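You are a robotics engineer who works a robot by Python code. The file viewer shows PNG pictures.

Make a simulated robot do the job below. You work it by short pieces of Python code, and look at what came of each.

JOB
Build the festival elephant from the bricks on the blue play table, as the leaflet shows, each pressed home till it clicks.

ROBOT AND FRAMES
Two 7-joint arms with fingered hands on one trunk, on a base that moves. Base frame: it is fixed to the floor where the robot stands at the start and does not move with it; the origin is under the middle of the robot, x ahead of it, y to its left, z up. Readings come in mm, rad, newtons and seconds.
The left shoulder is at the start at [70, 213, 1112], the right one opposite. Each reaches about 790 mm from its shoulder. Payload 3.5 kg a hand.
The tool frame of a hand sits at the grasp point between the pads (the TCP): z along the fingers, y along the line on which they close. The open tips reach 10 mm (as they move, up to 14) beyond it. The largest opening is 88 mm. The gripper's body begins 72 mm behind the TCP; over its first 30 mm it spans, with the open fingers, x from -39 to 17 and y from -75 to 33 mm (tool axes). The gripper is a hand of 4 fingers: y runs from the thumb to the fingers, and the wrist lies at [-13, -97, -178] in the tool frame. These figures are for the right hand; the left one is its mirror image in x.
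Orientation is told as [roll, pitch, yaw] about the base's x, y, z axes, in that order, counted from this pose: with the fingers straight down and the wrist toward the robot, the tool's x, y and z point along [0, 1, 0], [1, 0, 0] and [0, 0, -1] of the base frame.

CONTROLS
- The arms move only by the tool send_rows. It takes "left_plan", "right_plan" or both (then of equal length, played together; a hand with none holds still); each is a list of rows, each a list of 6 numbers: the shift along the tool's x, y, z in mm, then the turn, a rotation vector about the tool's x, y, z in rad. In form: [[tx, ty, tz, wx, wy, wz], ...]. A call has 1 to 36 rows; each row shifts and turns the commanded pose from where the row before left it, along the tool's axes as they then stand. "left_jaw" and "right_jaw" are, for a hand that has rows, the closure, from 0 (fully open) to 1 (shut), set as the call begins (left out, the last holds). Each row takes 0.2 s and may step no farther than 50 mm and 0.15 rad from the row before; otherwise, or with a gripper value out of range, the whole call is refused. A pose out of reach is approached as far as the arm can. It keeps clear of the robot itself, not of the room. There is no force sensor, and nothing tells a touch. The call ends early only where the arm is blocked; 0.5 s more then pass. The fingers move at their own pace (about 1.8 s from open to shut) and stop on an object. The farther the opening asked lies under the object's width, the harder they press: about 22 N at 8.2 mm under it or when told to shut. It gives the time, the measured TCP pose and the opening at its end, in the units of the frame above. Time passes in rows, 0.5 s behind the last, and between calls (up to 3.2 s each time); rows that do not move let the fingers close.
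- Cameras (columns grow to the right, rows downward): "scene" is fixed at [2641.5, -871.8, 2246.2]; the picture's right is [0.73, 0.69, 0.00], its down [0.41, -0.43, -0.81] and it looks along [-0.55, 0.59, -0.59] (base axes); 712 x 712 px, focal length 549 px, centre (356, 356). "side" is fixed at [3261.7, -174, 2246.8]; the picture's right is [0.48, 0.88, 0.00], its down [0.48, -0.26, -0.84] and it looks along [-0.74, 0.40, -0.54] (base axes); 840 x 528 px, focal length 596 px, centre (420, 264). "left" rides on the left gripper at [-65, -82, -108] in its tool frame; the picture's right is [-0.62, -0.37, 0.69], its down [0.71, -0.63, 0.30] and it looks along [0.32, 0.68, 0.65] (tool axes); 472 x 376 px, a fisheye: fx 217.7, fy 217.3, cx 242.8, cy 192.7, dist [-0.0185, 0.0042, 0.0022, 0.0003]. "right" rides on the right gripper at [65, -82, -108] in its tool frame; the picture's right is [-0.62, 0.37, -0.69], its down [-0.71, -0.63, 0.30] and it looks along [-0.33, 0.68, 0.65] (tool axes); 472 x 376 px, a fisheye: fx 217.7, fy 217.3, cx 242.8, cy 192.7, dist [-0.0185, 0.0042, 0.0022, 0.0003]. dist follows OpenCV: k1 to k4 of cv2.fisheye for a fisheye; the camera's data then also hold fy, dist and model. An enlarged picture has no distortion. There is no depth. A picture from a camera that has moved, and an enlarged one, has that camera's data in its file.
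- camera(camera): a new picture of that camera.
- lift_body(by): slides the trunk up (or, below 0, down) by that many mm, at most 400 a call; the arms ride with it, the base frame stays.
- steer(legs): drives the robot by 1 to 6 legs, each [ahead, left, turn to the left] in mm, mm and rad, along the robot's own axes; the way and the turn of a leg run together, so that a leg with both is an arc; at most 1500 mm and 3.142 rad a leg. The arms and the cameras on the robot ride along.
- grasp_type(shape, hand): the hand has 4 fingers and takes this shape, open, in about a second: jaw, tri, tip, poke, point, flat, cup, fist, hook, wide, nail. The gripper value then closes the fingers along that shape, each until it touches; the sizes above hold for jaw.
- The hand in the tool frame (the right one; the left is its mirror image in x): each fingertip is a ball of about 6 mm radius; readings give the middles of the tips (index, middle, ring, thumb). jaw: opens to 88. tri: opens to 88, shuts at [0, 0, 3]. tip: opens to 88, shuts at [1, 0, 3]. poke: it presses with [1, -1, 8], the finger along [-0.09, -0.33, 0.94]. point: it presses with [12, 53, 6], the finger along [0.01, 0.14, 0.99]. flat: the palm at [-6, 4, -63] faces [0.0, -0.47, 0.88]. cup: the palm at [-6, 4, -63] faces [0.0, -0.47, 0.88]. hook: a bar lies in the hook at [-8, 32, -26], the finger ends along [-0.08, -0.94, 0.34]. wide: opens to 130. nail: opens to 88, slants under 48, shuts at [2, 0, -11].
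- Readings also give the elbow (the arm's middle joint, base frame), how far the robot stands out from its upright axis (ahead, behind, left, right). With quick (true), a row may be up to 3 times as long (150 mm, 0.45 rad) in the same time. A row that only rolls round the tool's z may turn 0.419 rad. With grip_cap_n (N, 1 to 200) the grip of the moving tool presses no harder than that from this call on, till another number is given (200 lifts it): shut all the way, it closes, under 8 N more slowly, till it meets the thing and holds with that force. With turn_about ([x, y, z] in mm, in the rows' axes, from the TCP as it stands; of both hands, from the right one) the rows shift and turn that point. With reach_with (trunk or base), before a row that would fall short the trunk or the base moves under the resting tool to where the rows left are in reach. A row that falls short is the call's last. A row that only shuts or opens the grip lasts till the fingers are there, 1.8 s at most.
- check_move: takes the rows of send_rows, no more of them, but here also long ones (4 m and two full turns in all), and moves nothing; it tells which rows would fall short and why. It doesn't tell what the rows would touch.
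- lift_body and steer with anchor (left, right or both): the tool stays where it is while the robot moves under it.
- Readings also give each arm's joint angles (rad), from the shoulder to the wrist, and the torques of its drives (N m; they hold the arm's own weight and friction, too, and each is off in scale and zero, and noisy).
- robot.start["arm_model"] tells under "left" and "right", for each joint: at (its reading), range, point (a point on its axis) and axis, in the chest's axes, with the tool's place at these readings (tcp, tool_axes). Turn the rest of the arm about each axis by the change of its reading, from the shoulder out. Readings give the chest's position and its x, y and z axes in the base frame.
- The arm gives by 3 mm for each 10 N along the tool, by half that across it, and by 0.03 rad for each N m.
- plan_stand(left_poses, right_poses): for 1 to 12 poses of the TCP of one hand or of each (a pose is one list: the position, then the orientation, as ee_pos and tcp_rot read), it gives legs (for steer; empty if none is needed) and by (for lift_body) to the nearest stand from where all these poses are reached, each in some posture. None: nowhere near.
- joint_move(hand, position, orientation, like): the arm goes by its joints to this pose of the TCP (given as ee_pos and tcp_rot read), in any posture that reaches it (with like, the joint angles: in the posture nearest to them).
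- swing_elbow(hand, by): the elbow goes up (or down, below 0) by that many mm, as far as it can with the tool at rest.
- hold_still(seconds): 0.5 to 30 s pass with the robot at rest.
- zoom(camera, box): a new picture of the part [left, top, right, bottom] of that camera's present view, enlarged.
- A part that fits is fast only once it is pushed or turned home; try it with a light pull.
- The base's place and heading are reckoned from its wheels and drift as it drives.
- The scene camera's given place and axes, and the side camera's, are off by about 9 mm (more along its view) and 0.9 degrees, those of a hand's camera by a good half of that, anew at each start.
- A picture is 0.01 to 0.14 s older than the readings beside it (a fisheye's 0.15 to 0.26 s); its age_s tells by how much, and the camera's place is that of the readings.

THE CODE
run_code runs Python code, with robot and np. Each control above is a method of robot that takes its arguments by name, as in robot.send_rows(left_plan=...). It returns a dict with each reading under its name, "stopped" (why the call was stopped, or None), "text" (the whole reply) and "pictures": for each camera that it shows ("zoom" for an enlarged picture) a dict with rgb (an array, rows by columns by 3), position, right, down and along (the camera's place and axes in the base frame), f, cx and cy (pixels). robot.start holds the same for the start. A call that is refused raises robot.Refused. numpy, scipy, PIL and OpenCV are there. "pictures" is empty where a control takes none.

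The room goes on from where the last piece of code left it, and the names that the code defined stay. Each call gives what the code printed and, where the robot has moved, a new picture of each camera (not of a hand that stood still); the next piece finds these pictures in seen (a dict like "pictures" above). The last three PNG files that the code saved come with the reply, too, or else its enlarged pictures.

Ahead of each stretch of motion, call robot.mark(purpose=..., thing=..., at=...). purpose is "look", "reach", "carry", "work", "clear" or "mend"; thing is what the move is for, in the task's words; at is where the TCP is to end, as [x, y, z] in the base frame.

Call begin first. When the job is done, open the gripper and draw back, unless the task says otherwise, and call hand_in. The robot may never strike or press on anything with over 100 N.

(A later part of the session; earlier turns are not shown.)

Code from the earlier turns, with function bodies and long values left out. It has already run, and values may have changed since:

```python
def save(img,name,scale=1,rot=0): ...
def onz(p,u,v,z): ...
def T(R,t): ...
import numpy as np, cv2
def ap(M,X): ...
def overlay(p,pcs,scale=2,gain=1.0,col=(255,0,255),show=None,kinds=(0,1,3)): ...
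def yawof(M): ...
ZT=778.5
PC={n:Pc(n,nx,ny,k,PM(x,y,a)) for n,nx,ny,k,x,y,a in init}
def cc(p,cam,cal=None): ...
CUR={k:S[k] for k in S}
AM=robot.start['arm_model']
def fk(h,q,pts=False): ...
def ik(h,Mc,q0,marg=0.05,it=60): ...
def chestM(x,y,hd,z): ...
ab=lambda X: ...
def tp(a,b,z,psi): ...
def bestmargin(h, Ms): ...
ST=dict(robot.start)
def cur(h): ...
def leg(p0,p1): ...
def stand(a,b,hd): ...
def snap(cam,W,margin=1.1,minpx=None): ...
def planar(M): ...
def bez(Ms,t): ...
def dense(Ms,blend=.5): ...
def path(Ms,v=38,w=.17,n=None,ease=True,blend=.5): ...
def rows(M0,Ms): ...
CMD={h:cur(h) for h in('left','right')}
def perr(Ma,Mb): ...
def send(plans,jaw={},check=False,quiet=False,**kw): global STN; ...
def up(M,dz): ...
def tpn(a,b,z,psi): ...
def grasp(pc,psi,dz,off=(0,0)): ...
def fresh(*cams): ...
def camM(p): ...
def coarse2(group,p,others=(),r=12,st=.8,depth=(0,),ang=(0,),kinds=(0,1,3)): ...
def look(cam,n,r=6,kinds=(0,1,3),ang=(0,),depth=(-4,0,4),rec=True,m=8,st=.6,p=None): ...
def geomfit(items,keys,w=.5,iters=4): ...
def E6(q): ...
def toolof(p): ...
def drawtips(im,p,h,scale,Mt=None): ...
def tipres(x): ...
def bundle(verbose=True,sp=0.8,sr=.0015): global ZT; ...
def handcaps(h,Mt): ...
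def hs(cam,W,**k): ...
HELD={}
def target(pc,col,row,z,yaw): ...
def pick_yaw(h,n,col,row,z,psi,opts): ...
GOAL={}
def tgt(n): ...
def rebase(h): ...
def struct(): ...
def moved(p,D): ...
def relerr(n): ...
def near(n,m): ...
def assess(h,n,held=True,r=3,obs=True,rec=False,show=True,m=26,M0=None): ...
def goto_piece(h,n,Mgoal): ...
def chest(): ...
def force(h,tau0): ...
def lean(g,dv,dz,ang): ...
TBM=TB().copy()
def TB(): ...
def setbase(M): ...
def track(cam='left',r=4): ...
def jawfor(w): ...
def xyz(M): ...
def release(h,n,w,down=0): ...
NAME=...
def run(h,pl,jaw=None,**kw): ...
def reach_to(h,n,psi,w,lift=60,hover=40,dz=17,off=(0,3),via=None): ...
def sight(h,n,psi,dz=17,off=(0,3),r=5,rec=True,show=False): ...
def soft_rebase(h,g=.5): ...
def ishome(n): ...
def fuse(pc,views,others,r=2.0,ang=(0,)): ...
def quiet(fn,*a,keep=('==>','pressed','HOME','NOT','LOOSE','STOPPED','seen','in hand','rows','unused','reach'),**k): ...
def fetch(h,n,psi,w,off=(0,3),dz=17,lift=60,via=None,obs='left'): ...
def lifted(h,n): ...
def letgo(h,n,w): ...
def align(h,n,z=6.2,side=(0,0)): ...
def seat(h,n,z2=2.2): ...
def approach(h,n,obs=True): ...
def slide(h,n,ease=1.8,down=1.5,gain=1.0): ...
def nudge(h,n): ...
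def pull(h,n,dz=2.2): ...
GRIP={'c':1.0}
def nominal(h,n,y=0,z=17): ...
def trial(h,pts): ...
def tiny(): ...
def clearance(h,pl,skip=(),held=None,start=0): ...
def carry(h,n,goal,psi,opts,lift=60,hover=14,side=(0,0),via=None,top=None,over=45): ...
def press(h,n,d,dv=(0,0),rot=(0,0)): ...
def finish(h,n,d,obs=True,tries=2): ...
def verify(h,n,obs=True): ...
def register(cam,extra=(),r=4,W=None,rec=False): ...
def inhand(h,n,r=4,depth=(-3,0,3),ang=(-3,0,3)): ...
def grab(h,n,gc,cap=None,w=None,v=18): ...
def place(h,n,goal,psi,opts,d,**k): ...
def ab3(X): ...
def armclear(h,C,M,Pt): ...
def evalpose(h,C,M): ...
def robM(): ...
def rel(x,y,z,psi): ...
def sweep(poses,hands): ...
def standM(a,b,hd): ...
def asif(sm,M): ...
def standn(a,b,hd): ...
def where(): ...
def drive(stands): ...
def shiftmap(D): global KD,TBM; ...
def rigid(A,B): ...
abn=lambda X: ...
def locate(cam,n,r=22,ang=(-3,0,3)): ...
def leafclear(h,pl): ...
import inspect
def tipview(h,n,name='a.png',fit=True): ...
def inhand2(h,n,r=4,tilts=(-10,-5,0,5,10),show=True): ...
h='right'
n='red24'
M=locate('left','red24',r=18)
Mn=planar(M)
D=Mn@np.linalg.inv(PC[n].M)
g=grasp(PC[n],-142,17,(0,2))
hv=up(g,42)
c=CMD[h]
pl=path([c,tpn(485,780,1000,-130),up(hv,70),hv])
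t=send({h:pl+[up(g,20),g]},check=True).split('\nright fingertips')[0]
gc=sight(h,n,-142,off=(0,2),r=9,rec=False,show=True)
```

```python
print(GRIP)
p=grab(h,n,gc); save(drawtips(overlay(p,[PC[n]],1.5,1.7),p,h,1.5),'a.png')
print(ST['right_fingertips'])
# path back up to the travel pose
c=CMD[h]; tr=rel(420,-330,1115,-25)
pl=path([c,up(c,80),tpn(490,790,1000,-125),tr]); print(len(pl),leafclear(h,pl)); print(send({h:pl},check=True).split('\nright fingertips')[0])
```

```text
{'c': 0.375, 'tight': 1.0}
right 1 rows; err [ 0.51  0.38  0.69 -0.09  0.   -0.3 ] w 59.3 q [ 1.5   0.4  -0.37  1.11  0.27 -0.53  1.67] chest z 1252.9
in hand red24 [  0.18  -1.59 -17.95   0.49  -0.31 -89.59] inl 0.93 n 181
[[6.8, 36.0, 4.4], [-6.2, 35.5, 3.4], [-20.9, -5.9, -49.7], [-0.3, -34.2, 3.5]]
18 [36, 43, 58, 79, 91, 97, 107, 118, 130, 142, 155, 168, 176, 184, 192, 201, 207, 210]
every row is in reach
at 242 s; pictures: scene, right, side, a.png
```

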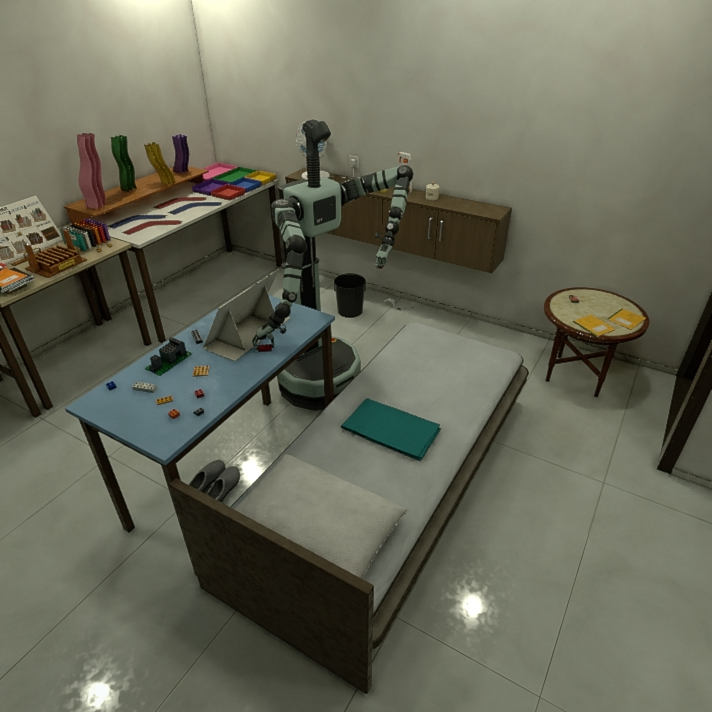

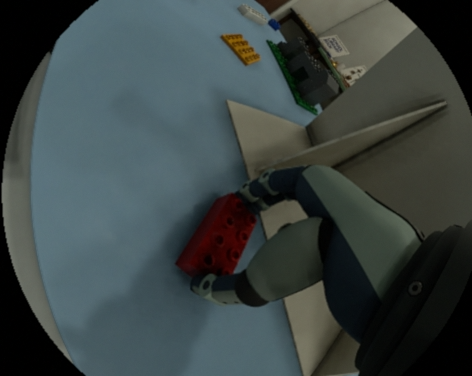

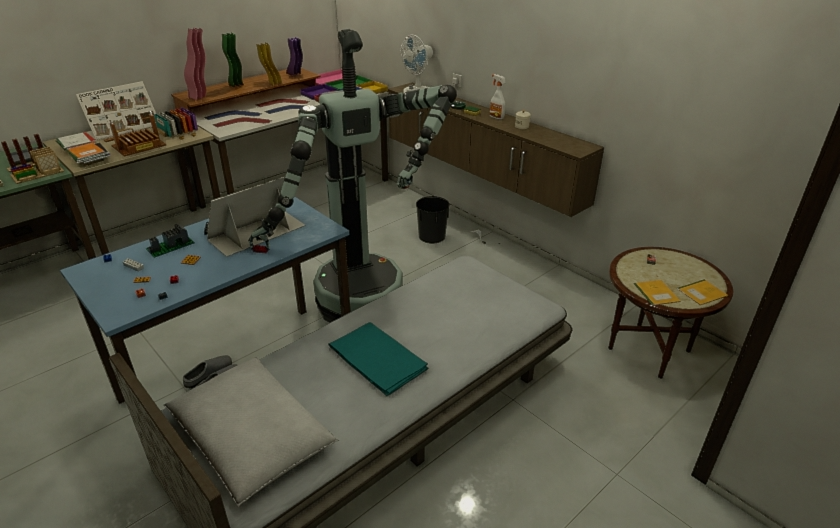

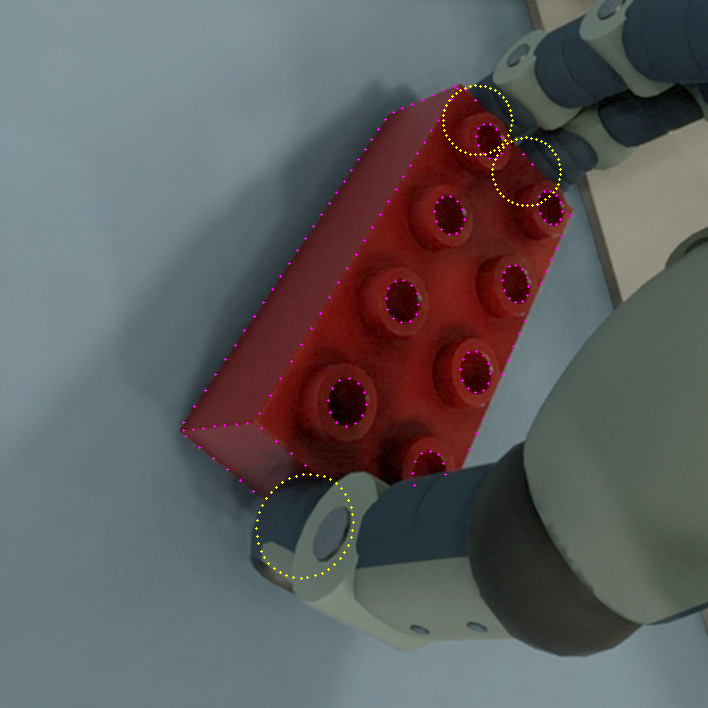

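```python
robot.mark(purpose='carry',thing=NAME[n],at=xyz(tgt('s24')@T(np.eye(3),[0,0,17])))
run(h,pl)
p=inhand(h,n); p2=inhand2('left','redpl',tilts=(-3,0,3))
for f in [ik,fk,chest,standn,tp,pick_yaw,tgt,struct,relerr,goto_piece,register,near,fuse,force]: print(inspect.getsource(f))
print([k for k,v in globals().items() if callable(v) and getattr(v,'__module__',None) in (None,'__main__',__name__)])
```

```text
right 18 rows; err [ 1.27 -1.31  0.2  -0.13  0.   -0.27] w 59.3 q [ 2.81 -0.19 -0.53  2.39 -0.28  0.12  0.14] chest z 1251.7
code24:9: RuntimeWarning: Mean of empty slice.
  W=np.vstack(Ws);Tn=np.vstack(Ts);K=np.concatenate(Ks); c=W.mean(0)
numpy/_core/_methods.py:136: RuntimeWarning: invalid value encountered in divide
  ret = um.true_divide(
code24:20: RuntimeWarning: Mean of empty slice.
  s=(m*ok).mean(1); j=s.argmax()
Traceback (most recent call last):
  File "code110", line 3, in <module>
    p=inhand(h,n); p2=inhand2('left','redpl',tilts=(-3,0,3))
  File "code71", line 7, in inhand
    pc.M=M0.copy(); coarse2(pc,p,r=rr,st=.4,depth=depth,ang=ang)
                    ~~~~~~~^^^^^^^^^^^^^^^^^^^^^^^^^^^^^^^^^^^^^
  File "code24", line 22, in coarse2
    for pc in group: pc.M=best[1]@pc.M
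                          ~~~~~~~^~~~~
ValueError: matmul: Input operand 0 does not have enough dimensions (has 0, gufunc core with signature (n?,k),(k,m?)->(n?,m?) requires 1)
at 247 s; pictures: scene, right, side, 998_zoom.png
```

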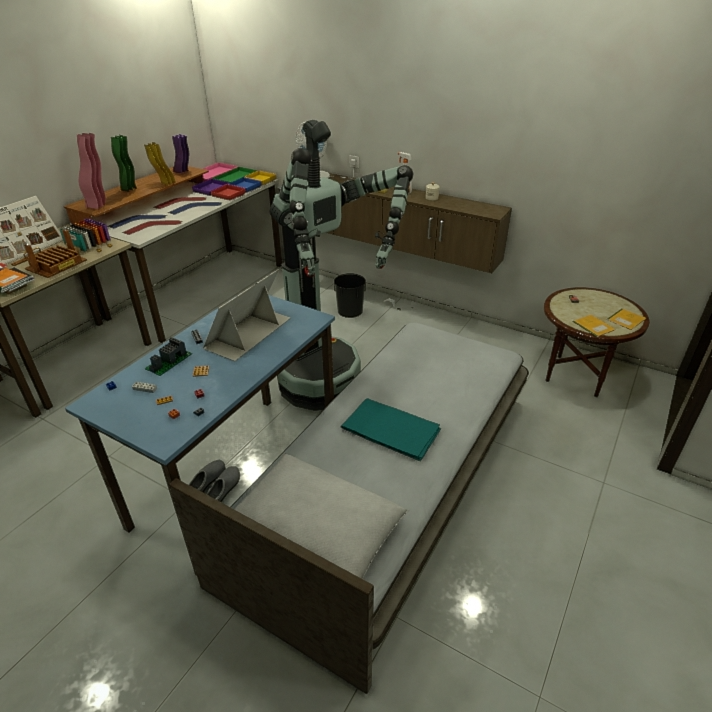

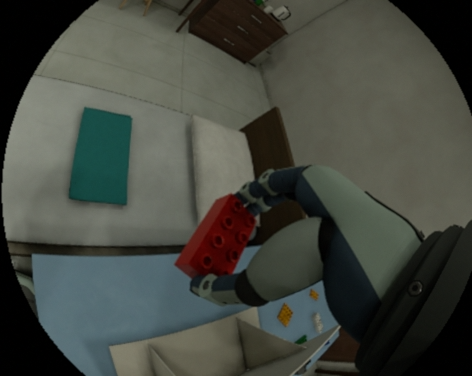

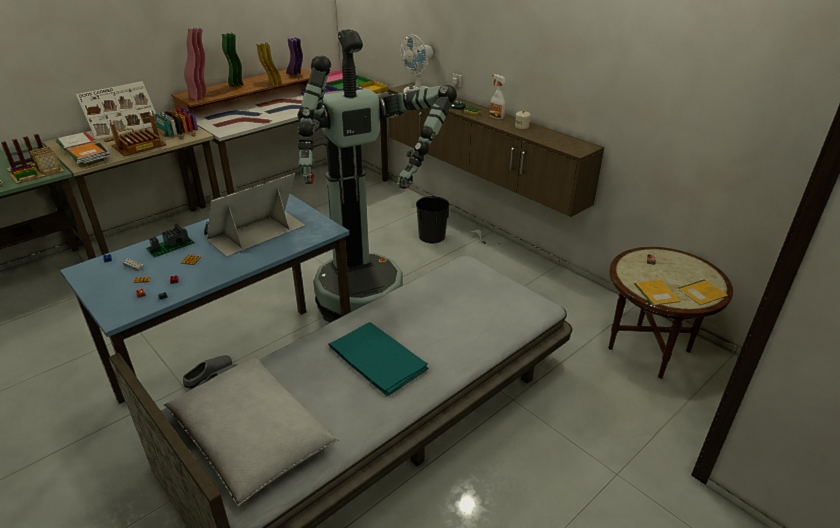

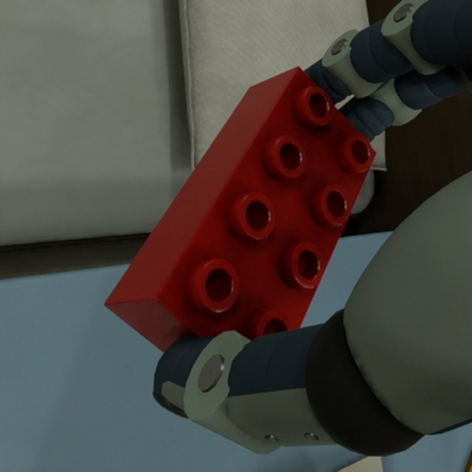

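```python
fresh('right','left'); p=inhand('right','red24'); p2=inhand2('left','redpl',tilts=(-3,0,3),show=False); tiny()
print(np.array(AM['right']['range']).round(2).tolist()); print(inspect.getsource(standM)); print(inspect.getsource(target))
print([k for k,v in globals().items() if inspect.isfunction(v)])
```

```text
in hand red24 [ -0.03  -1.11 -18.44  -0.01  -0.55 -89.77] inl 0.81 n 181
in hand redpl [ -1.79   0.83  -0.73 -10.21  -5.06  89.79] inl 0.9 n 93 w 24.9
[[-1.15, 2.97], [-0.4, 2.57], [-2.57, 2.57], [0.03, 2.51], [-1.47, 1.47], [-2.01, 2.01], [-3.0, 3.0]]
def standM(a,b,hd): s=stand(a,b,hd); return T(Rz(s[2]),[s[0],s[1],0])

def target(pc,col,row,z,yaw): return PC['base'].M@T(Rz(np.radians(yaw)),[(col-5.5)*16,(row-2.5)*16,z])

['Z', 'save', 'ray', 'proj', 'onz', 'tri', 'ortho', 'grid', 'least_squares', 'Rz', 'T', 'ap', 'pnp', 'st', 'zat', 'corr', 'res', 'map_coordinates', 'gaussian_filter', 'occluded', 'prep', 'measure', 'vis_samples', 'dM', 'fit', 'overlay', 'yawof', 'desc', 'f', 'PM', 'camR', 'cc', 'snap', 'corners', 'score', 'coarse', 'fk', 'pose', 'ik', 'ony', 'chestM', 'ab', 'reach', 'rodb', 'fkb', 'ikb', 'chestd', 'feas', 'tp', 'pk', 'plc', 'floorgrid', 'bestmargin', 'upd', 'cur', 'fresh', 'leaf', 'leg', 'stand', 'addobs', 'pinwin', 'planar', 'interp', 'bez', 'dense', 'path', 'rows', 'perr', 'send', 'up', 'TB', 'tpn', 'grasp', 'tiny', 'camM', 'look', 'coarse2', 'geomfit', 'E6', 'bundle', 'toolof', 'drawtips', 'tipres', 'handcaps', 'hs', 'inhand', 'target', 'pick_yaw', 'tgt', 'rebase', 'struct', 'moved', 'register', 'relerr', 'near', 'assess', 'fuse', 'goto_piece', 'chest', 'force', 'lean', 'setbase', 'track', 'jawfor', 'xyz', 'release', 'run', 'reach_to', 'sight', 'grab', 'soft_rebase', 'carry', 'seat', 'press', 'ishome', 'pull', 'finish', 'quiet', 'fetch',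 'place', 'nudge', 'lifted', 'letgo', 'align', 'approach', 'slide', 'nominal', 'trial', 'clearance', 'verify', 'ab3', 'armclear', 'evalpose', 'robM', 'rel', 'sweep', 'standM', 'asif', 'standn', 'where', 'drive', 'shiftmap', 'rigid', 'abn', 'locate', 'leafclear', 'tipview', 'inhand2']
at 247 s; pictures: none, as the robot has not moved
```

```python
import itertools,time
def PL(col,z,psi): return (120,438.6-(col-5.5)*16,ZT+z,psi)
REQ={ # name: (hand, alternatives of pose lists)
 'red24':('right',[[PL(3.5,82,0),PL(3.5,135,0)]]),
 'L26p':('right',[[(97,640,ZT+17,58),(97,640,ZT+80,58)]]),
 'L26':('right',[[PL(7.5,82,0),PL(7.5,135,0)]]),
 'whp':('right',[[(180,251,ZT+17,108)],[(180,251,ZT+17,-72)]]),
 'wh':('right',[[PL(7.5,101,90),PL(7.5,150,90)]]),
 's22p':('right',[[(482,259,ZT+14,-99.5),(482,259,ZT+60,-99.5)]]),
 's22':('right',[[PL(9.5,97,0),PL(9.5,150,0)]]),
 'y24p':('right',[[(309,239,ZT-4,-35.5)],[(309,239,ZT-4,144.5)]]),
 'y24':('right',[[PL(3.5,85,90),PL(3.5,140,90)]]),
 'orp':('right',[[(411,197,ZT+17,-8)],[(411,197,ZT+17,82)]]),
 'blp':('right',[[(51,186,ZT+17,-19),(51,186,ZT+80,-19)],[(51,186,ZT+17,71),(51,186,ZT+80,71)]]),
 'r22p':('right',[[(408,340,ZT+17,-27)],[(408,340,ZT+17,63)]]),
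 'y44p':('right',[[(297,460,ZT+23,37.5)]]),
 'top0':('right',[[PL(3.5,152,0),PL(3.5,195,0)]]),
 'top90':('right',[[PL(3.5,152,90),PL(3.5,195,90)]]),
 'rpl':('left',[[PL(7.5,104,-90),PL(7.5,150,-90)]]),
 'obs':('left',[[(35,690,870,-40)]]),
}
def rate(st):
    C=np.linalg.inv(chestM(*stand(*st[:3]),st[3])); out={}
    for hh in('right','left'):
        keys=[(k,i) for k,(h_,alts) in REQ.items() if h_==hh for i,a in enumerate(alts) for _ in a]
        Ms=[C@tp(*x) for k,(h_,alts) in REQ.items() if h_==hh for a in alts for x in a]
        m=bestmargin(hh,Ms); d={}
        for (k,i),v in zip(keys,m): d[k,i]=min(d.get((k,i),9),v)
        for (k,i),v in d.items(): out[k]=max(out.get(k,0),v)
    return out
t0=time.time(); RES=[]
for st_ in itertools.product((-290,-250,-210),(250,320,390),(15,30,45),(1190,1260)):
    o=rate(st_); RES.append((sum(min(v,.12) for v in o.values()),st_,o))
    if time.time()-t0>100: break
print(time.time()-t0,len(RES))
for s_,st_,o in sorted(RES,key=lambda x:-x[0])[:14]: print(round(s_,2),st_,{k:float(v) for k,v in o.items() if v<.2})
```

```text
18.097447633743286 54
1.92 (-290, 320, 30, 1260) {'s22p': 0.0, 's22': 0.12, 'blp': 0.12}
1.83 (-290, 390, 15, 1190) {'L26': 0.12, 's22p': 0.0, 's22': 0.03, 'blp': 0.12}
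1.83 (-250, 250, 45, 1260) {'red24': 0.12, 'wh': 0.12, 's22p': 0.0, 's22': 0.12, 'blp': 0.03, 'rpl': 0.12}
1.83 (-250, 320, 30, 1260) {'red24': 0.12, 'L26': 0.12, 's22p': 0.0, 's22': 0.12, 'blp': 0.03, 'top0': 0.12}
1.83 (-250, 390, 15, 1260) {'red24': 0.03, 'L26': 0.12, 's22p': 0.0, 's22': 0.12, 'top0': 0.12}
1.8 (-290, 250, 30, 1190) {'red24': 0.12, 's22p': 0.0, 'blp': 0.0, 'top0': 0.12}
1.8 (-290, 250, 30, 1260) {'red24': 0.12, 's22p': 0.0, 'blp': 0.12, 'r22p': 0.0, 'top0': 0.12}
1.8 (-290, 320, 15, 1260) {'red24': 0.12, 'L26p': 0.12, 'L26': 0.12, 's22p': 0.0, 'r22p': 0.0, 'top0': 0.12}
1.8 (-290, 390, 15, 1260) {'red24': 0.12, 's22p': 0.0, 'r22p': 0.0}
1.8 (-290, 390, 30, 1260) {'L26': 0.12, 's22p': 0.0, 's22': 0.0, 'top0': 0.12, 'rpl': 0.12}
1.71 (-290, 250, 45, 1260) {'s22p': 0.0, 's22': 0.12, 'blp': 0.03, 'rpl': 0.0}
1.71 (-290, 320, 15, 1190) {'red24': 0.12, 'L26p': 0.12, 'L26': 0.12, 's22p': 0.0, 'blp': 0.03, 'r22p': 0.0, 'top0': 0.12}
1.71 (-290, 320, 30, 1190) {'L26': 0.12, 's22p': 0.0, 's22': 0.03, 'blp': 0.0}
1.71 (-250, 250, 30, 1190) {'red24': 0.03, 'L26': 0.12, 's22p': 0.0, 's22': 0.12, 'blp': 0.0, 'top0': 0.12}
at 247 s; pictures: none, as the robot has not moved
```

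```python
for a_,b_,hd in [(-290,320,30),(-270,320,30),(-260,300,35),(-250,320,30),(-230,320,35),(-205,320,35)]:
    row=[]
    for z in(1000,1060,1120,1190,1260):
        C=np.linalg.inv(chestM(*stand(a_,b_,hd),z)); 
        m=bestmargin('right',[C@tp(482,259,ZT+14,-99.5),C@tp(482,259,ZT+14,80.5),C@tp(120,375,ZT+97,180),C@tp(120,375,ZT+150,180)])
        row.append((z,m.tolist()))
    print((a_,b_,hd),row)
for st_ in [(-270,320,30,1260),(-280,310,32,1260),(-270,300,35,1260),(-280,340,25,1260)]:
    print(st_,{k:float(v) for k,v in rate(st_).items() if v<.2})
```

```text
(-290, 320, 30) [(1000, [0.0, 0.0, 0.22, 0.22]), (1060, [0.0, 0.0, 0.22, 0.22]), (1120, [0.0, 0.0, 0.22, 0.22]), (1190, [0.0, 0.0, 0.22, 0.22]), (1260, [0.0, 0.0, 0.22, 0.22])]
(-270, 320, 30) [(1000, [0.0, 0.12, 0.22, 0.22]), (1060, [0.0, 0.12, 0.22, 0.22]), (1120, [0.0, 0.0, 0.22, 0.22]), (1190, [0.0, 0.0, 0.22, 0.22]), (1260, [0.0, 0.0, 0.22, 0.22])]
(-260, 300, 35) [(1000, [0.0, 0.22, 0.22, 0.22]), (1060, [0.0, 0.22, 0.22, 0.22]), (1120, [0.0, 0.22, 0.22, 0.22]), (1190, [0.0, 0.0, 0.22, 0.22]), (1260, [0.0, 0.0, 0.22, 0.22])]
(-250, 320, 30) [(1000, [0.0, 0.22, 0.22, 0.22]), (1060, [0.0, 0.22, 0.22, 0.22]), (1120, [0.0, 0.22, 0.22, 0.22]), (1190, [0.0, 0.0, 0.22, 0.22]), (1260, [0.0, 0.0, 0.22, 0.22])]
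(-230, 320, 35) [(1000, [0.03, 0.22, 0.22, 0.22]), (1060, [0.03, 0.22, 0.22, 0.22]), (1120, [0.0, 0.22, 0.22, 0.22]), (1190, [0.0, 0.22, 0.22, 0.22]), (1260, [0.0, 0.0, 0.22, 0.22])]
(-205, 320, 35) [(1000, [0.22, 0.22, 0.22, 0.22]), (1060, [0.12, 0.22, 0.22, 0.22]), (1120, [0.03, 0.22, 0.22, 0.22]), (1190, [0.0, 0.22, 0.22, 0.22]), (1260, [0.0, 0.12, 0.22, 0.22])]
(-270, 320, 30, 1260) {'red24': 0.12, 's22p': 0.0, 's22': 0.12, 'blp': 0.12, 'top0': 0.12}
(-280, 310, 32, 1260) {'red24': 0.12, 's22p': 0.0, 's22': 0.12, 'blp': 0.12}
(-270, 300, 35, 1260) {'red24': 0.12, 's22p': 0.0, 's22': 0.12, 'blp': 0.03}
(-280, 340, 25, 1260) {'red24': 0.12, 's22p': 0.0, 's22': 0.12, 'blp': 0.12, 'top0': 0.12}
at 247 s; pictures: none, as the robot has not moved
```

```python
S=[(-240,1450,0),(-330,1000,28),(-265,315,32)]
w0=where(); Rb=np.linalg.inv(robM())
print(sweep([stand(*w0)]+[stand(*s) for s in S],[(Rb@CMD['right'],1),(Rb@CMD['left'],-1)]))
robot.mark(purpose='carry',thing=NAME['red24'],at=xyz(target(PC['red24'],3.5,2.5,6.4+3*19.2+18,90)))
drive(S)
p=inhand('right','red24'); p2=inhand2('left','redpl',tilts=(-3,0,3),show=False); tiny()
save(np.hstack([CUR['left']['rgb'],CUR['right']['rgb']]),'lr.png',1.6)
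```

```text
[array([34., 86.]), array([ 77., 110.]), array([91., 92.])]
now [-272.43  312.04   30.31] ['trunk travel left (down, up): [-815.0, 25.0]']
in hand red24 [  0.67  -1.07 -18.2    1.39  -0.02 -90.02] inl 0.85 n 186
in hand redpl [ -1.82   1.19  -0.4  -10.43  -5.1   89.96] inl 0.94 n 95 w 24.9
at 256 s; pictures: scene, right, left, side, lr.png
```

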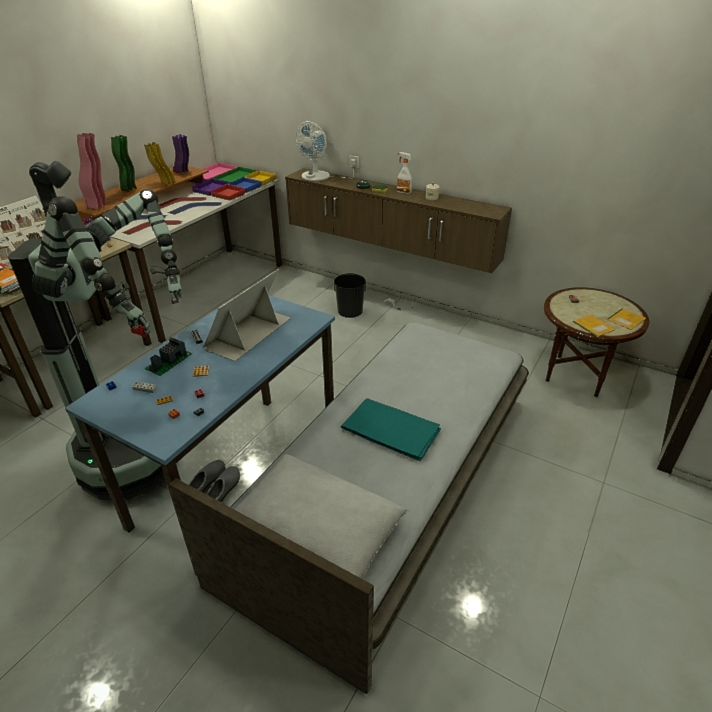

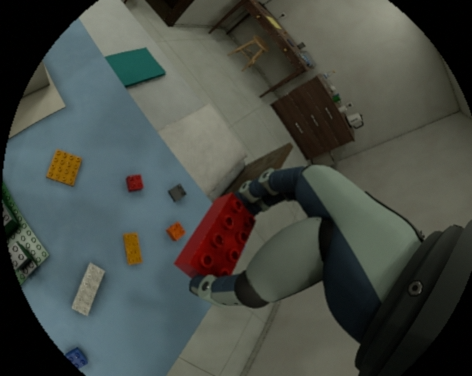

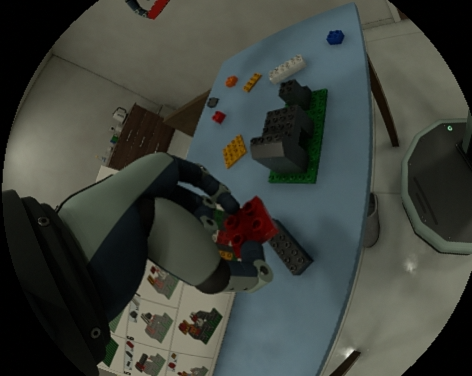

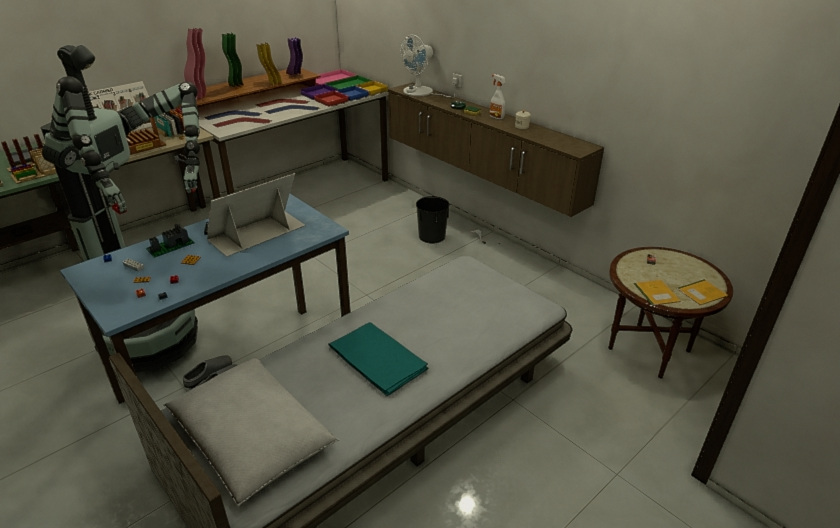

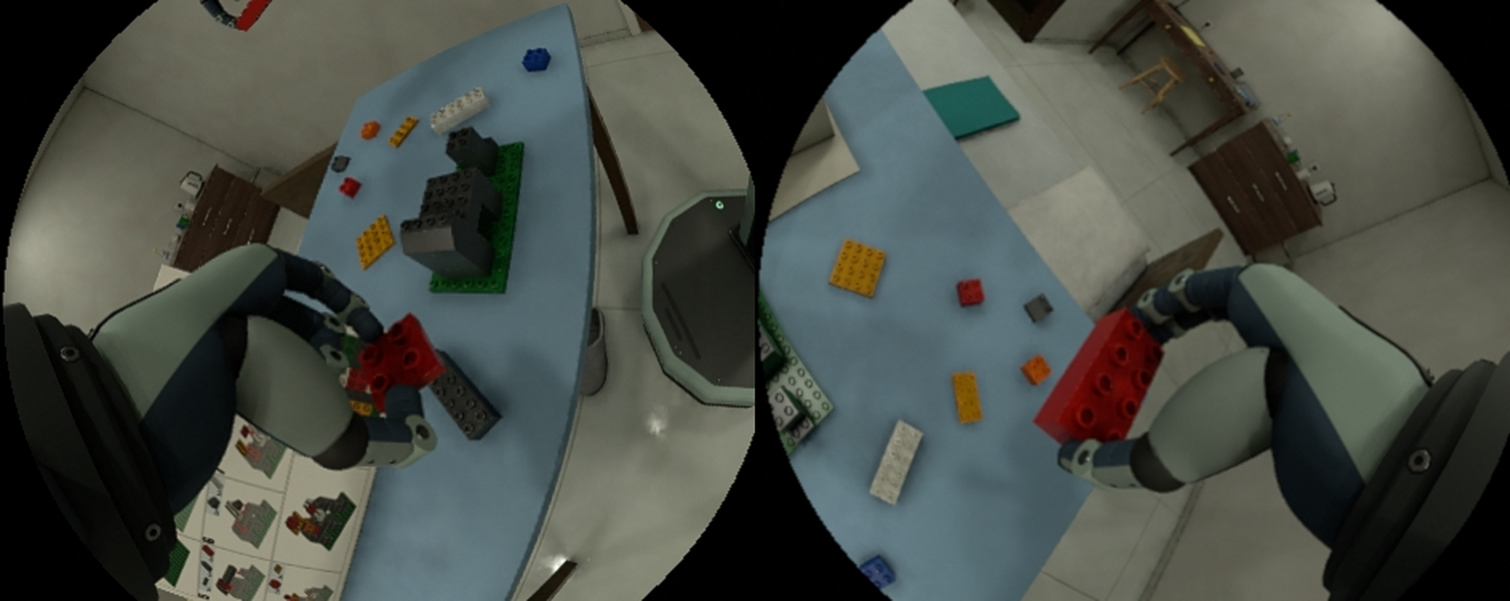

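```python
pr=cc(CUR['right'],'right')
px={'y44':(65,167),'red22':(135,183),'white':(88,289),'y24':(133,249),'orange':(176,231),'s22':(177,193)}
A=[PC[k].M[:3,3] for k in px]; B=[onz(pr,np.array(v,float),ZT+PC[k].h*.7) if len(inspect.signature(onz).parameters)==3 else onz(pr,*v,ZT+PC[k].h*.7) for k,v in px.items()]
shiftmap(rigid(A,B)); print(where())
Ms={k:locate('right',k,r=6) for k in px}
shiftmap(rigid([PC[k].M[:3,3] for k in Ms],[m[:3,3] for m in Ms.values()])); print(where())
p=track('left',r=9); p=track('left'); save(overlay(p,struct(),1.6,1.7),'a.png')
print(ab(ap(np.linalg.inv(TBM),PC['base'].M[:3,3])))
```

```text
resid [2.01 0.85 1.09 1.26 1.67 2.94] turn -1.121692361648242 shift [-13.9   -7.73]
[-257.58  304.74   31.43]
right y44 [-0.03 -0.46  0.29  0.26  0.13  0.17] 0.93 348
right red22 [ 0.13 -0.46 -0.04 -0.13 -0.48  0.33] 0.96 141
right white [ 0.81 -0.4   0.98 -0.05 -0.04  0.21] 1.0 295
right y24 [ 0.2  -0.02  0.82 -0.16 -0.06  0.09] 0.99 214
right orange [ 2.23 -0.22 -3.07  0.34 -0.56  0.7 ] 0.97 141
right s22 [ 1.82  0.23 -2.12  0.13  0.12  1.65] 0.96 110
resid [0.36 0.67 0.46 0.9  1.13 0.94] turn 0.19380534929885312 shift [ 0.86 -0.22]
[-258.33  307.18   31.24]
 reg left [-0.2   2.58  0.32  0.07  0.1  -0.05] inl 0.94 n 1128
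 reg left [-0.06 -0.01  0.29  0.05  0.12 -0.01] inl 0.93 n 1128
[119.81 441.17]
at 256 s; pictures: a.png
```

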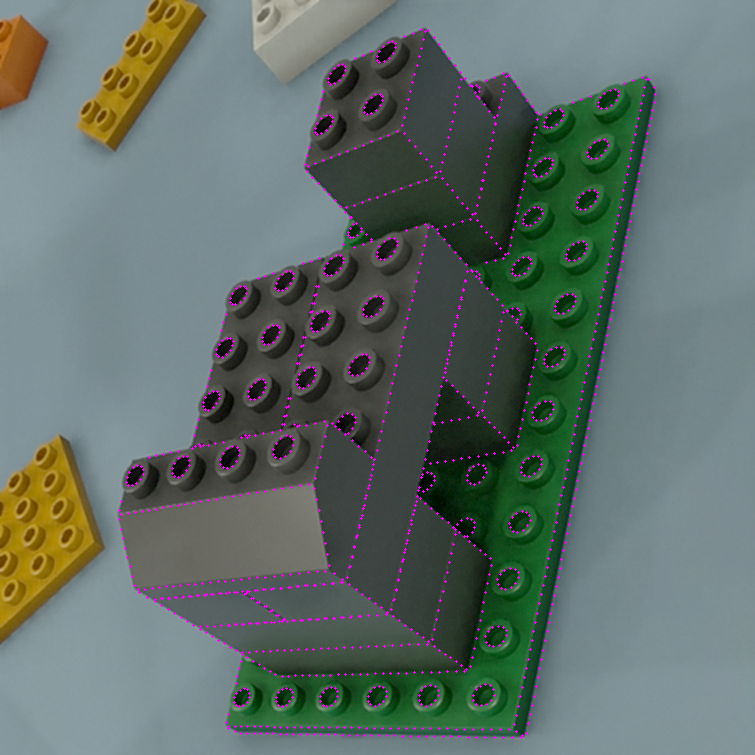

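```python
EXTRA={}
def run(h,pl,jaw=None,**kw):
    plans={h:pl}
    for o,pts in list(EXTRA.items()): plans[o]=path([CMD[o]]+pts,n=len(pl)); 
    t=send(plans,check=True)
    if t.count('every row is in reach')<1 or 'short' in t: print(t); raise RuntimeError('reach')
    EXTRA.clear()
    return send(plans,jaw={} if jaw is None else {h:jaw},**kw)
OCC={'left':'redpl'}
def hs(cam,W,**k):
    p=snap(cam,W,**k); p['caps']=[]
    for h in('left','right'):
        Mt=toolof(p) if h==cam else cur(h)
        p['caps']+=handcaps(h,Mt)
        n=OCC.get(h)
        if n and (h,n) in HELD:
            c=ap(Mt@HELD[h,n],[0,0,4])
            if np.linalg.norm(c-np.atleast_2d(W).mean(0))>40: p['caps'].append((c,c+[0,0,.1],22.))
    return p
hp,hb=6.4,19.2
h='right'; n='red24'
GOAL[n]=(3.5,2.5,hp+3*hb,pick_yaw(h,n,3.5,2.5,hp+3*hb,0,(90,-90)))
Tg=tgt(n); side=np.array([6.,0]); Tg=T(Tg[:3,:3],Tg[:3,3]+PC['base'].M[:3,:2]@side)
hov=up(Tg,14)@np.linalg.inv(HELD[h,n]); c=CMD[h]
pl=path([c,tpn(200,420,990,2),up(hov,45),hov]); plL=path([CMD['left'],tpn(10,740,935,-42),tpn(20,790,870,-45)],n=len(pl))
print(len(pl),len(plL)); print(clearance(h,pl,held=n)); print(leafclear(h,pl),leafclear('left',plL))
print(send({h:pl,'left':plL},check=True)[:600])
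```

```text
12 12
[(278, 'b22'), (254, 'b22'), (224, 'b22'), (197, 'b22'), (172, 'b22'), (146, 'F26'), (119, 's24'), (88, 's24'), (60, 's24'), (28, 's24'), (6, 's24'), (6, 's24')]
[331, 308, 278, 251, 224, 199, 175, 156, 146, 137, 130, 128] [193, 192, 190, 187, 184, 180, 175, 169, 162, 154, 148, 145]
right hand would fall short: row 7 (row 7: the arm would meet the robot's body; short by 36.0 mm and 0.017 rad; another posture of the arm reaches the last pose; with reach_with the robot looks for a place from which the rows are in reach)
left fingertips at the last pose, as now bent (base frame): [[501.0, 238.0, 881.0], [489.0, 257.0, 919.0], [495.0, 270.0, 925.0], [469.0, 261.0, 882.0]]
right fingertips at the last pose, as now bent (base frame): [[682.0, -33.0, 873.0], [685.0, -47.0, 872.0], [649.0, -66.0, 931.0], [613.0, -53.0, 874.0]]
at 256 s; pictures: scene, side
```

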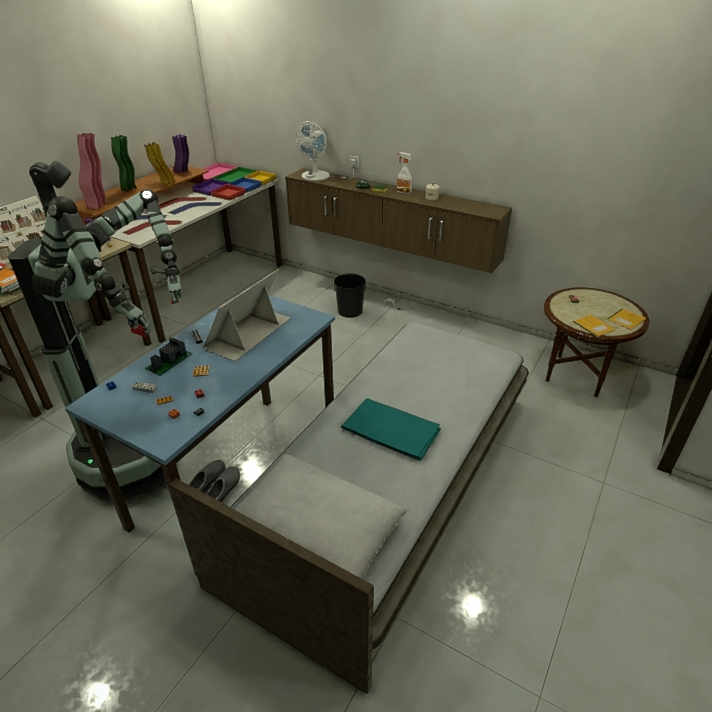

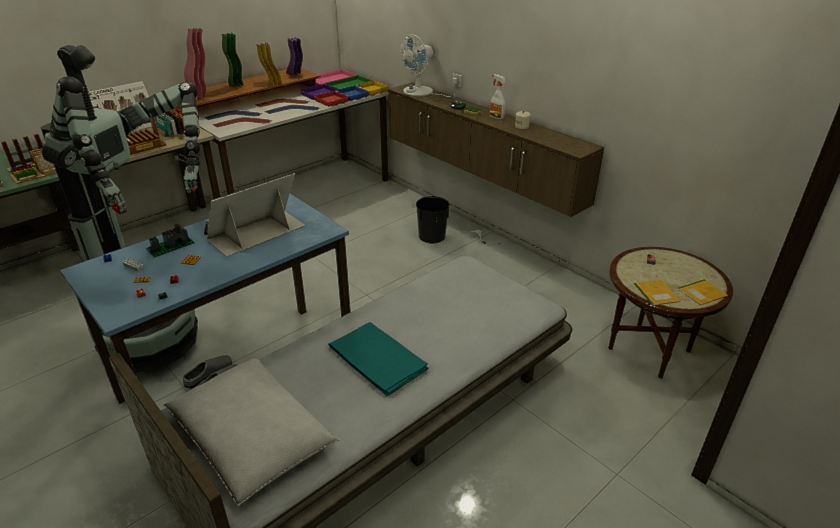

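```python
print(np.array(ST['right_joint angles']), ST['right_elbow'])
for via in [[tpn(260,300,930,5)],[tpn(280,280,900,5),tpn(240,440,915,0)],[tpn(330,330,950,20),tpn(250,460,915,0)],[tpn(280,330,950,40),tpn(200,450,915,10)],[tpn(250,260,960,-30),tpn(200,420,915,-10)]]:
    pl=path([c]+via+[up(hov,30),hov]); print(len(pl),send({h:pl},check=True).split('\nright fingertips')[0][:200], min(clearance(h,pl,held=n)))
```

```text
[ 2.81 -0.19 -0.53  2.39 -0.28  0.12  0.14] [561.8, -276.7, 1517.8]
13 every row is in reach (6, 's24')
15 every row is in reach (6, 's24')
15 every row is in reach (6, 's24')
13 every row is in reach (6, 's24')
13 every row is in reach (6, 's24')
at 256 s; pictures: scene, side
```

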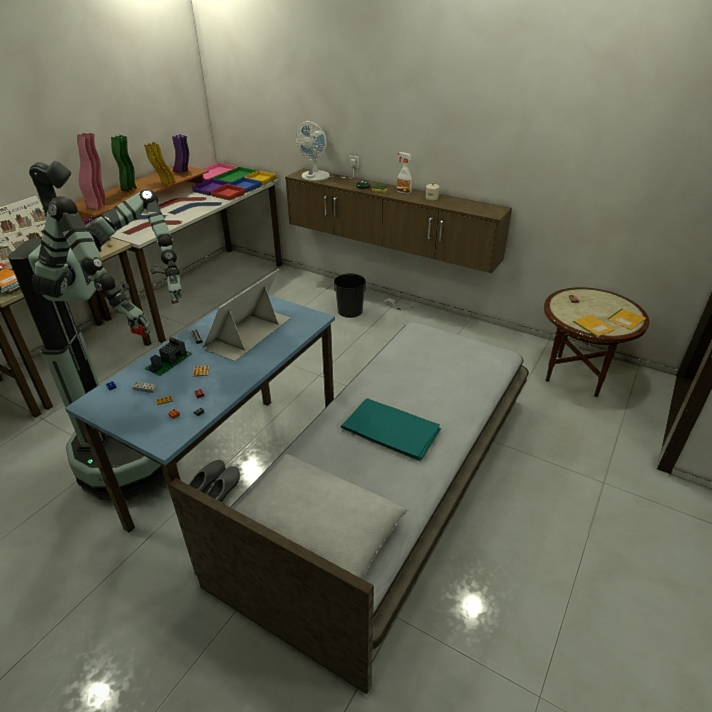

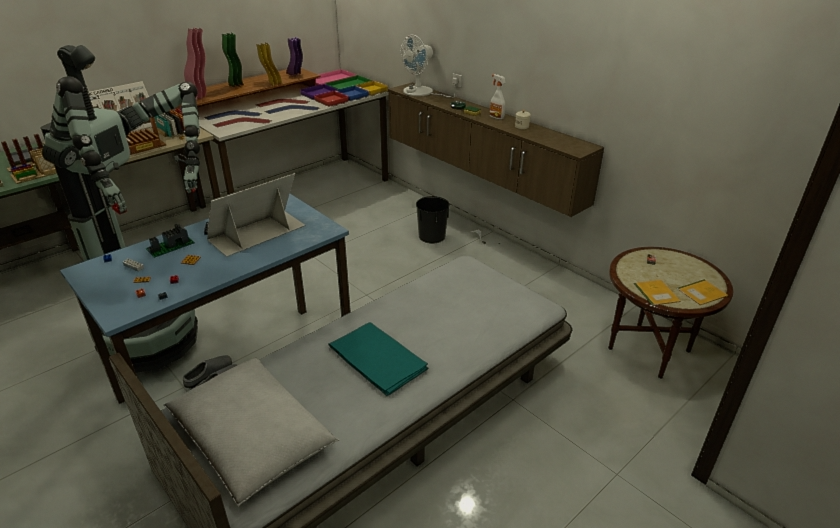

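```python
pl=path([c,tpn(260,300,930,5),up(hov,30),hov])
print(send({h:pl+[up(hov,-14),up(hov,-30)]},check=True).split('\nright fingertips')[0][:200])
EXTRA['left']=[tpn(10,740,935,-42),tpn(20,790,870,-45)]
robot.mark(purpose='carry',thing=NAME[n],at=xyz(tgt(n)@np.linalg.inv(HELD[h,n])))
run(h,pl)
v=assess(h,n,rec=True,r=4)
```

```text
every row is in reach
right 13 rows; err [-0.07  0.42  0.03 -0.1   0.02 -0.04] w 57.4 q [ 1.82 -0.32  0.7   1.91  1.2   0.31  1.18] chest z 1252.5
left 13 rows; err [-0.15 -0.22 -0.57  0.05 -0.03  0.15] w 24.9 q [ 1.79  0.79  0.48  1.48  0.03 -0.54 -1.95] chest z 1252.5
 reg right [ 0.28 -1.53 -1.29  0.07  0.06  0.08] inl 0.84 n 704
 reg left [-0.63 -0.24 -0.64  0.19  0.22 -0.19] inl 0.85 n 888
    right [ 3.48 -0.73 16.01 -0.44 -0.45 -0.96] 0.92/152 | left [ 3.51 -0.88 16.28 -0.4  -0.71 -1.01] 0.95/149
 ==> red24 [ 3.49 -0.8  16.15 -0.41 -0.59 -0.97] sd [0.27 0.22 0.28 0.2  0.18 0.18]
 slip in hand [ 0.82  0.75  0.58  0.29  0.5  -1.1 ] w 57.4
at 259 s; pictures: scene, right, left, side, a.png
```

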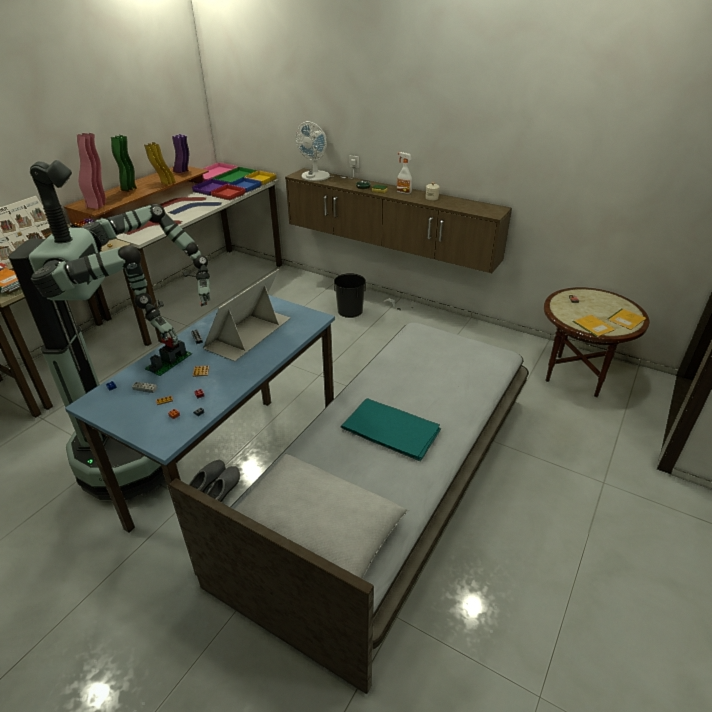

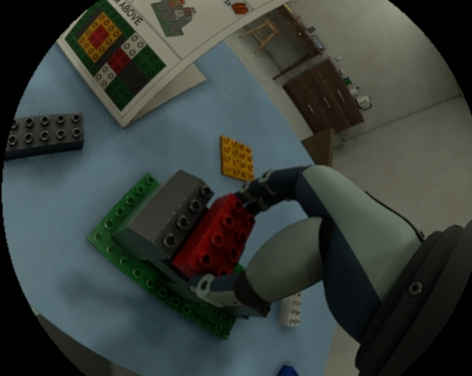

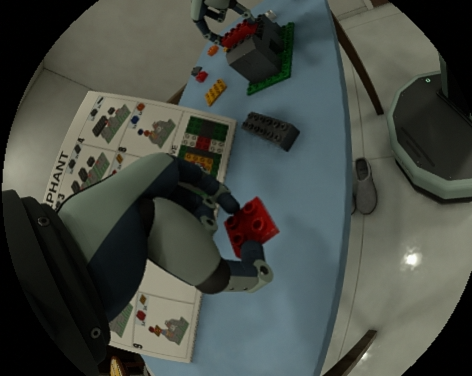

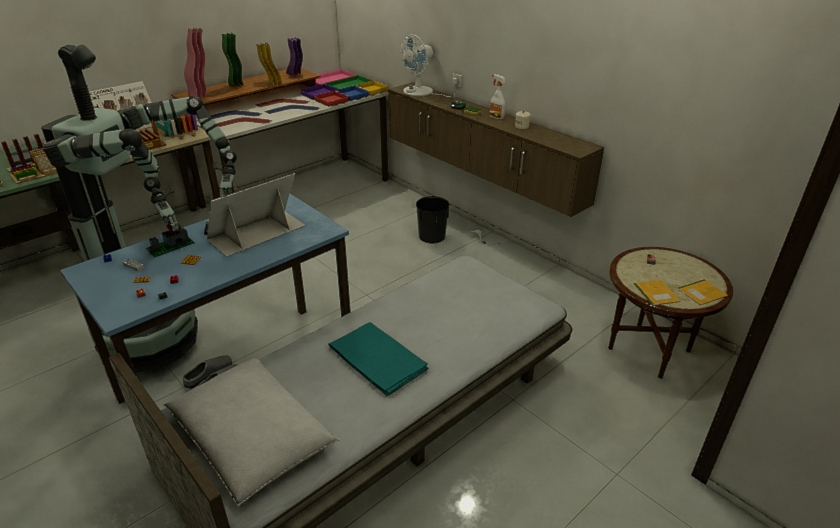

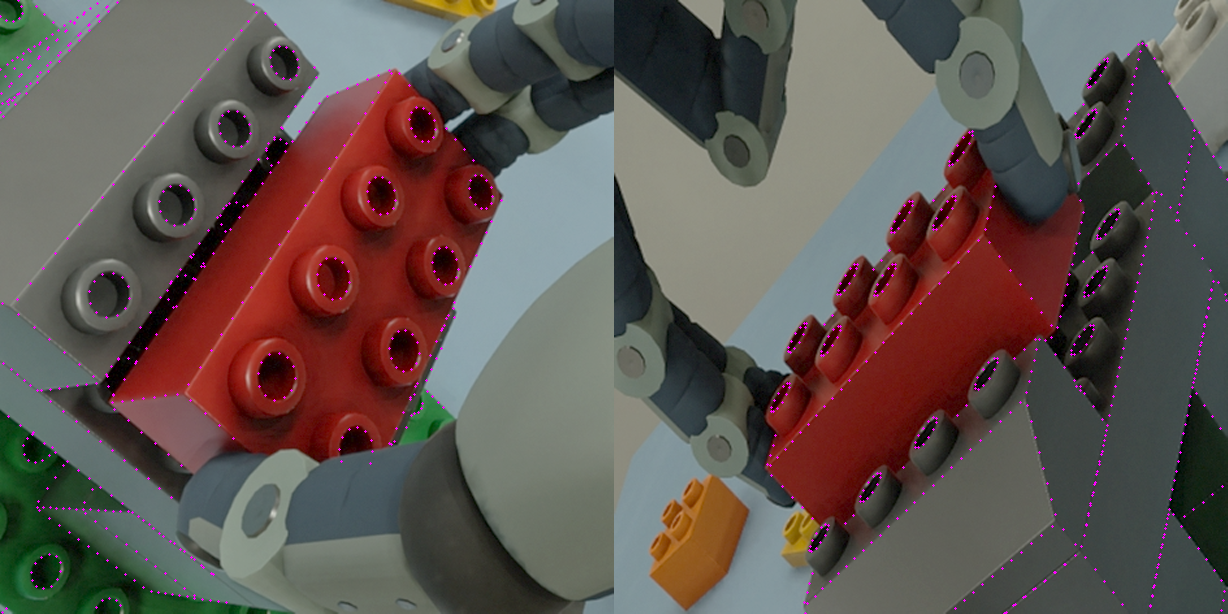

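```python
align(h,n,z=6.5,side=(0.9,0)); v=assess(h,n); print(np.array(ST['right_joint angles']))
```

```text
reg right [-0.23 -1.19 -3.11  0.1   0.14  0.05] inl 0.89 n 688
 reg left [-0.51 -0.03  0.11 -0.01  0.06 -0.15] inl 0.86 n 843
    right [1.1  0.75 6.58 0.01 0.   0.85] 0.91/150 | left [ 0.81  0.6   7.05  0.14 -0.07  0.91] 0.95/149
 ==> red24 [ 1.03  0.69  6.79  0.08 -0.03  0.88] sd [0.28 0.22 0.28 0.21 0.18 0.18]
 slip in hand [-0.56 -0.    0.05 -0.1   0.17  0.99] w 57.7
[ 1.76 -0.3   0.71  1.88  1.24  0.37  1.15]
at 260 s; pictures: scene, right, side, a.png
```

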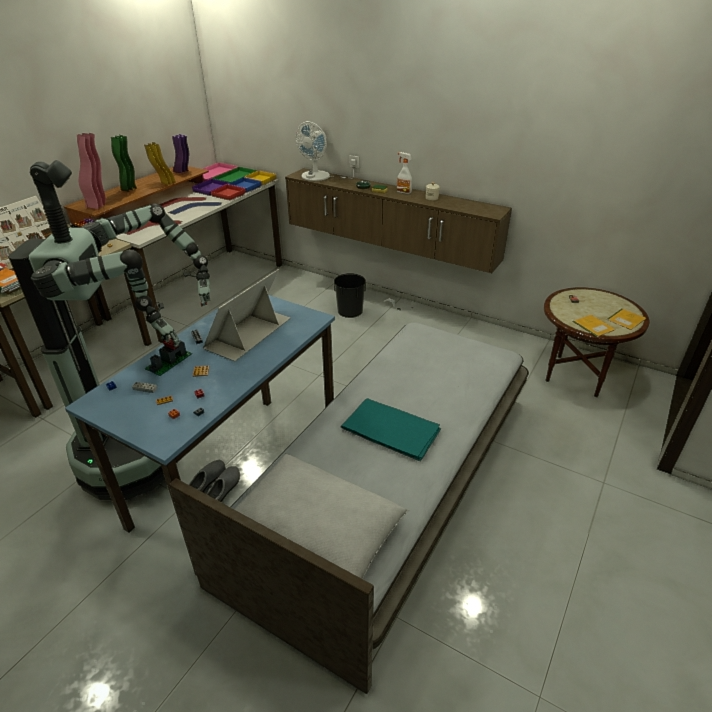

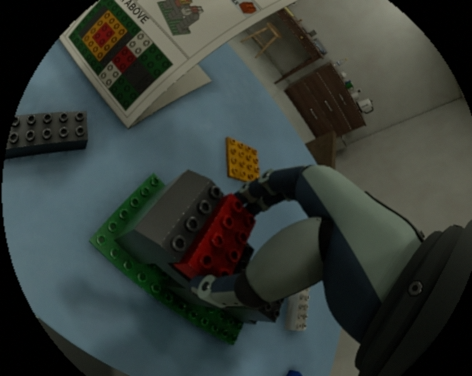

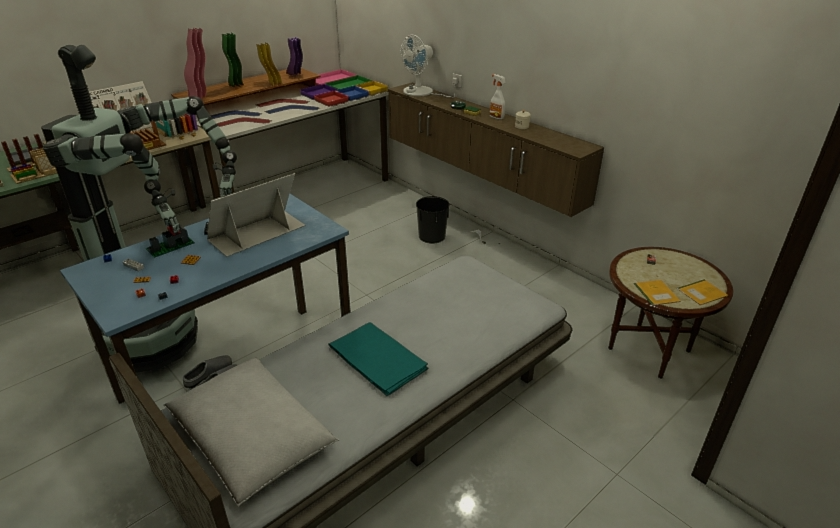

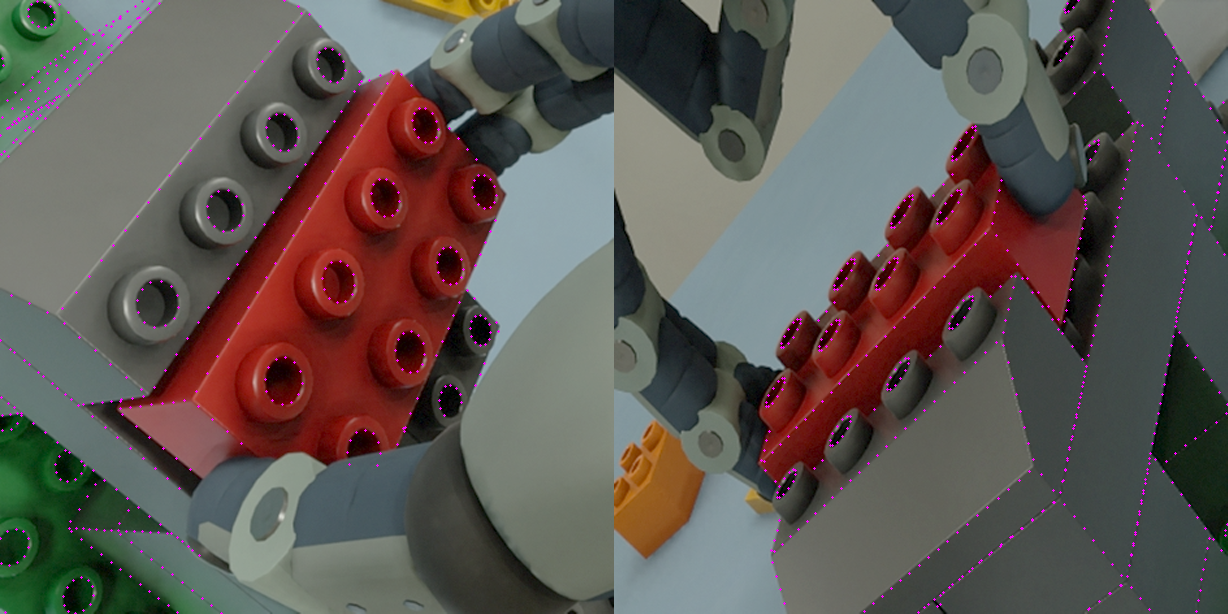

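```python
seat(h,n); ok=quiet(finish,h,n,17); print(ok)
```

```text
==> red24 [ 0.02 -0.01  3.31 -0.03 -0.03 -0.05]
 slip in hand [-0.06 -0.    0.51  0.19 -0.05 -0.05] w 57.7
pressed: give [-1.44  1.02 10.9 ] F [  2.92  -0.2  -23.74]
 ==> red24 [ 0.03  0.05 -0.06 -0.02 -0.1  -0.1 ]
 slip in hand [-0.13  0.15  3.49  0.4   0.26 -0.15] w 51.1
 ==> red24 [ 0.07  0.03 -0.02 -0.03 -0.18 -0.09]
 slip in hand [ 0.21  0.04  0.2  -0.36 -0.11  0.03] w 50.6
HOME
True
at 263 s; pictures: scene, right, side, a.png
```

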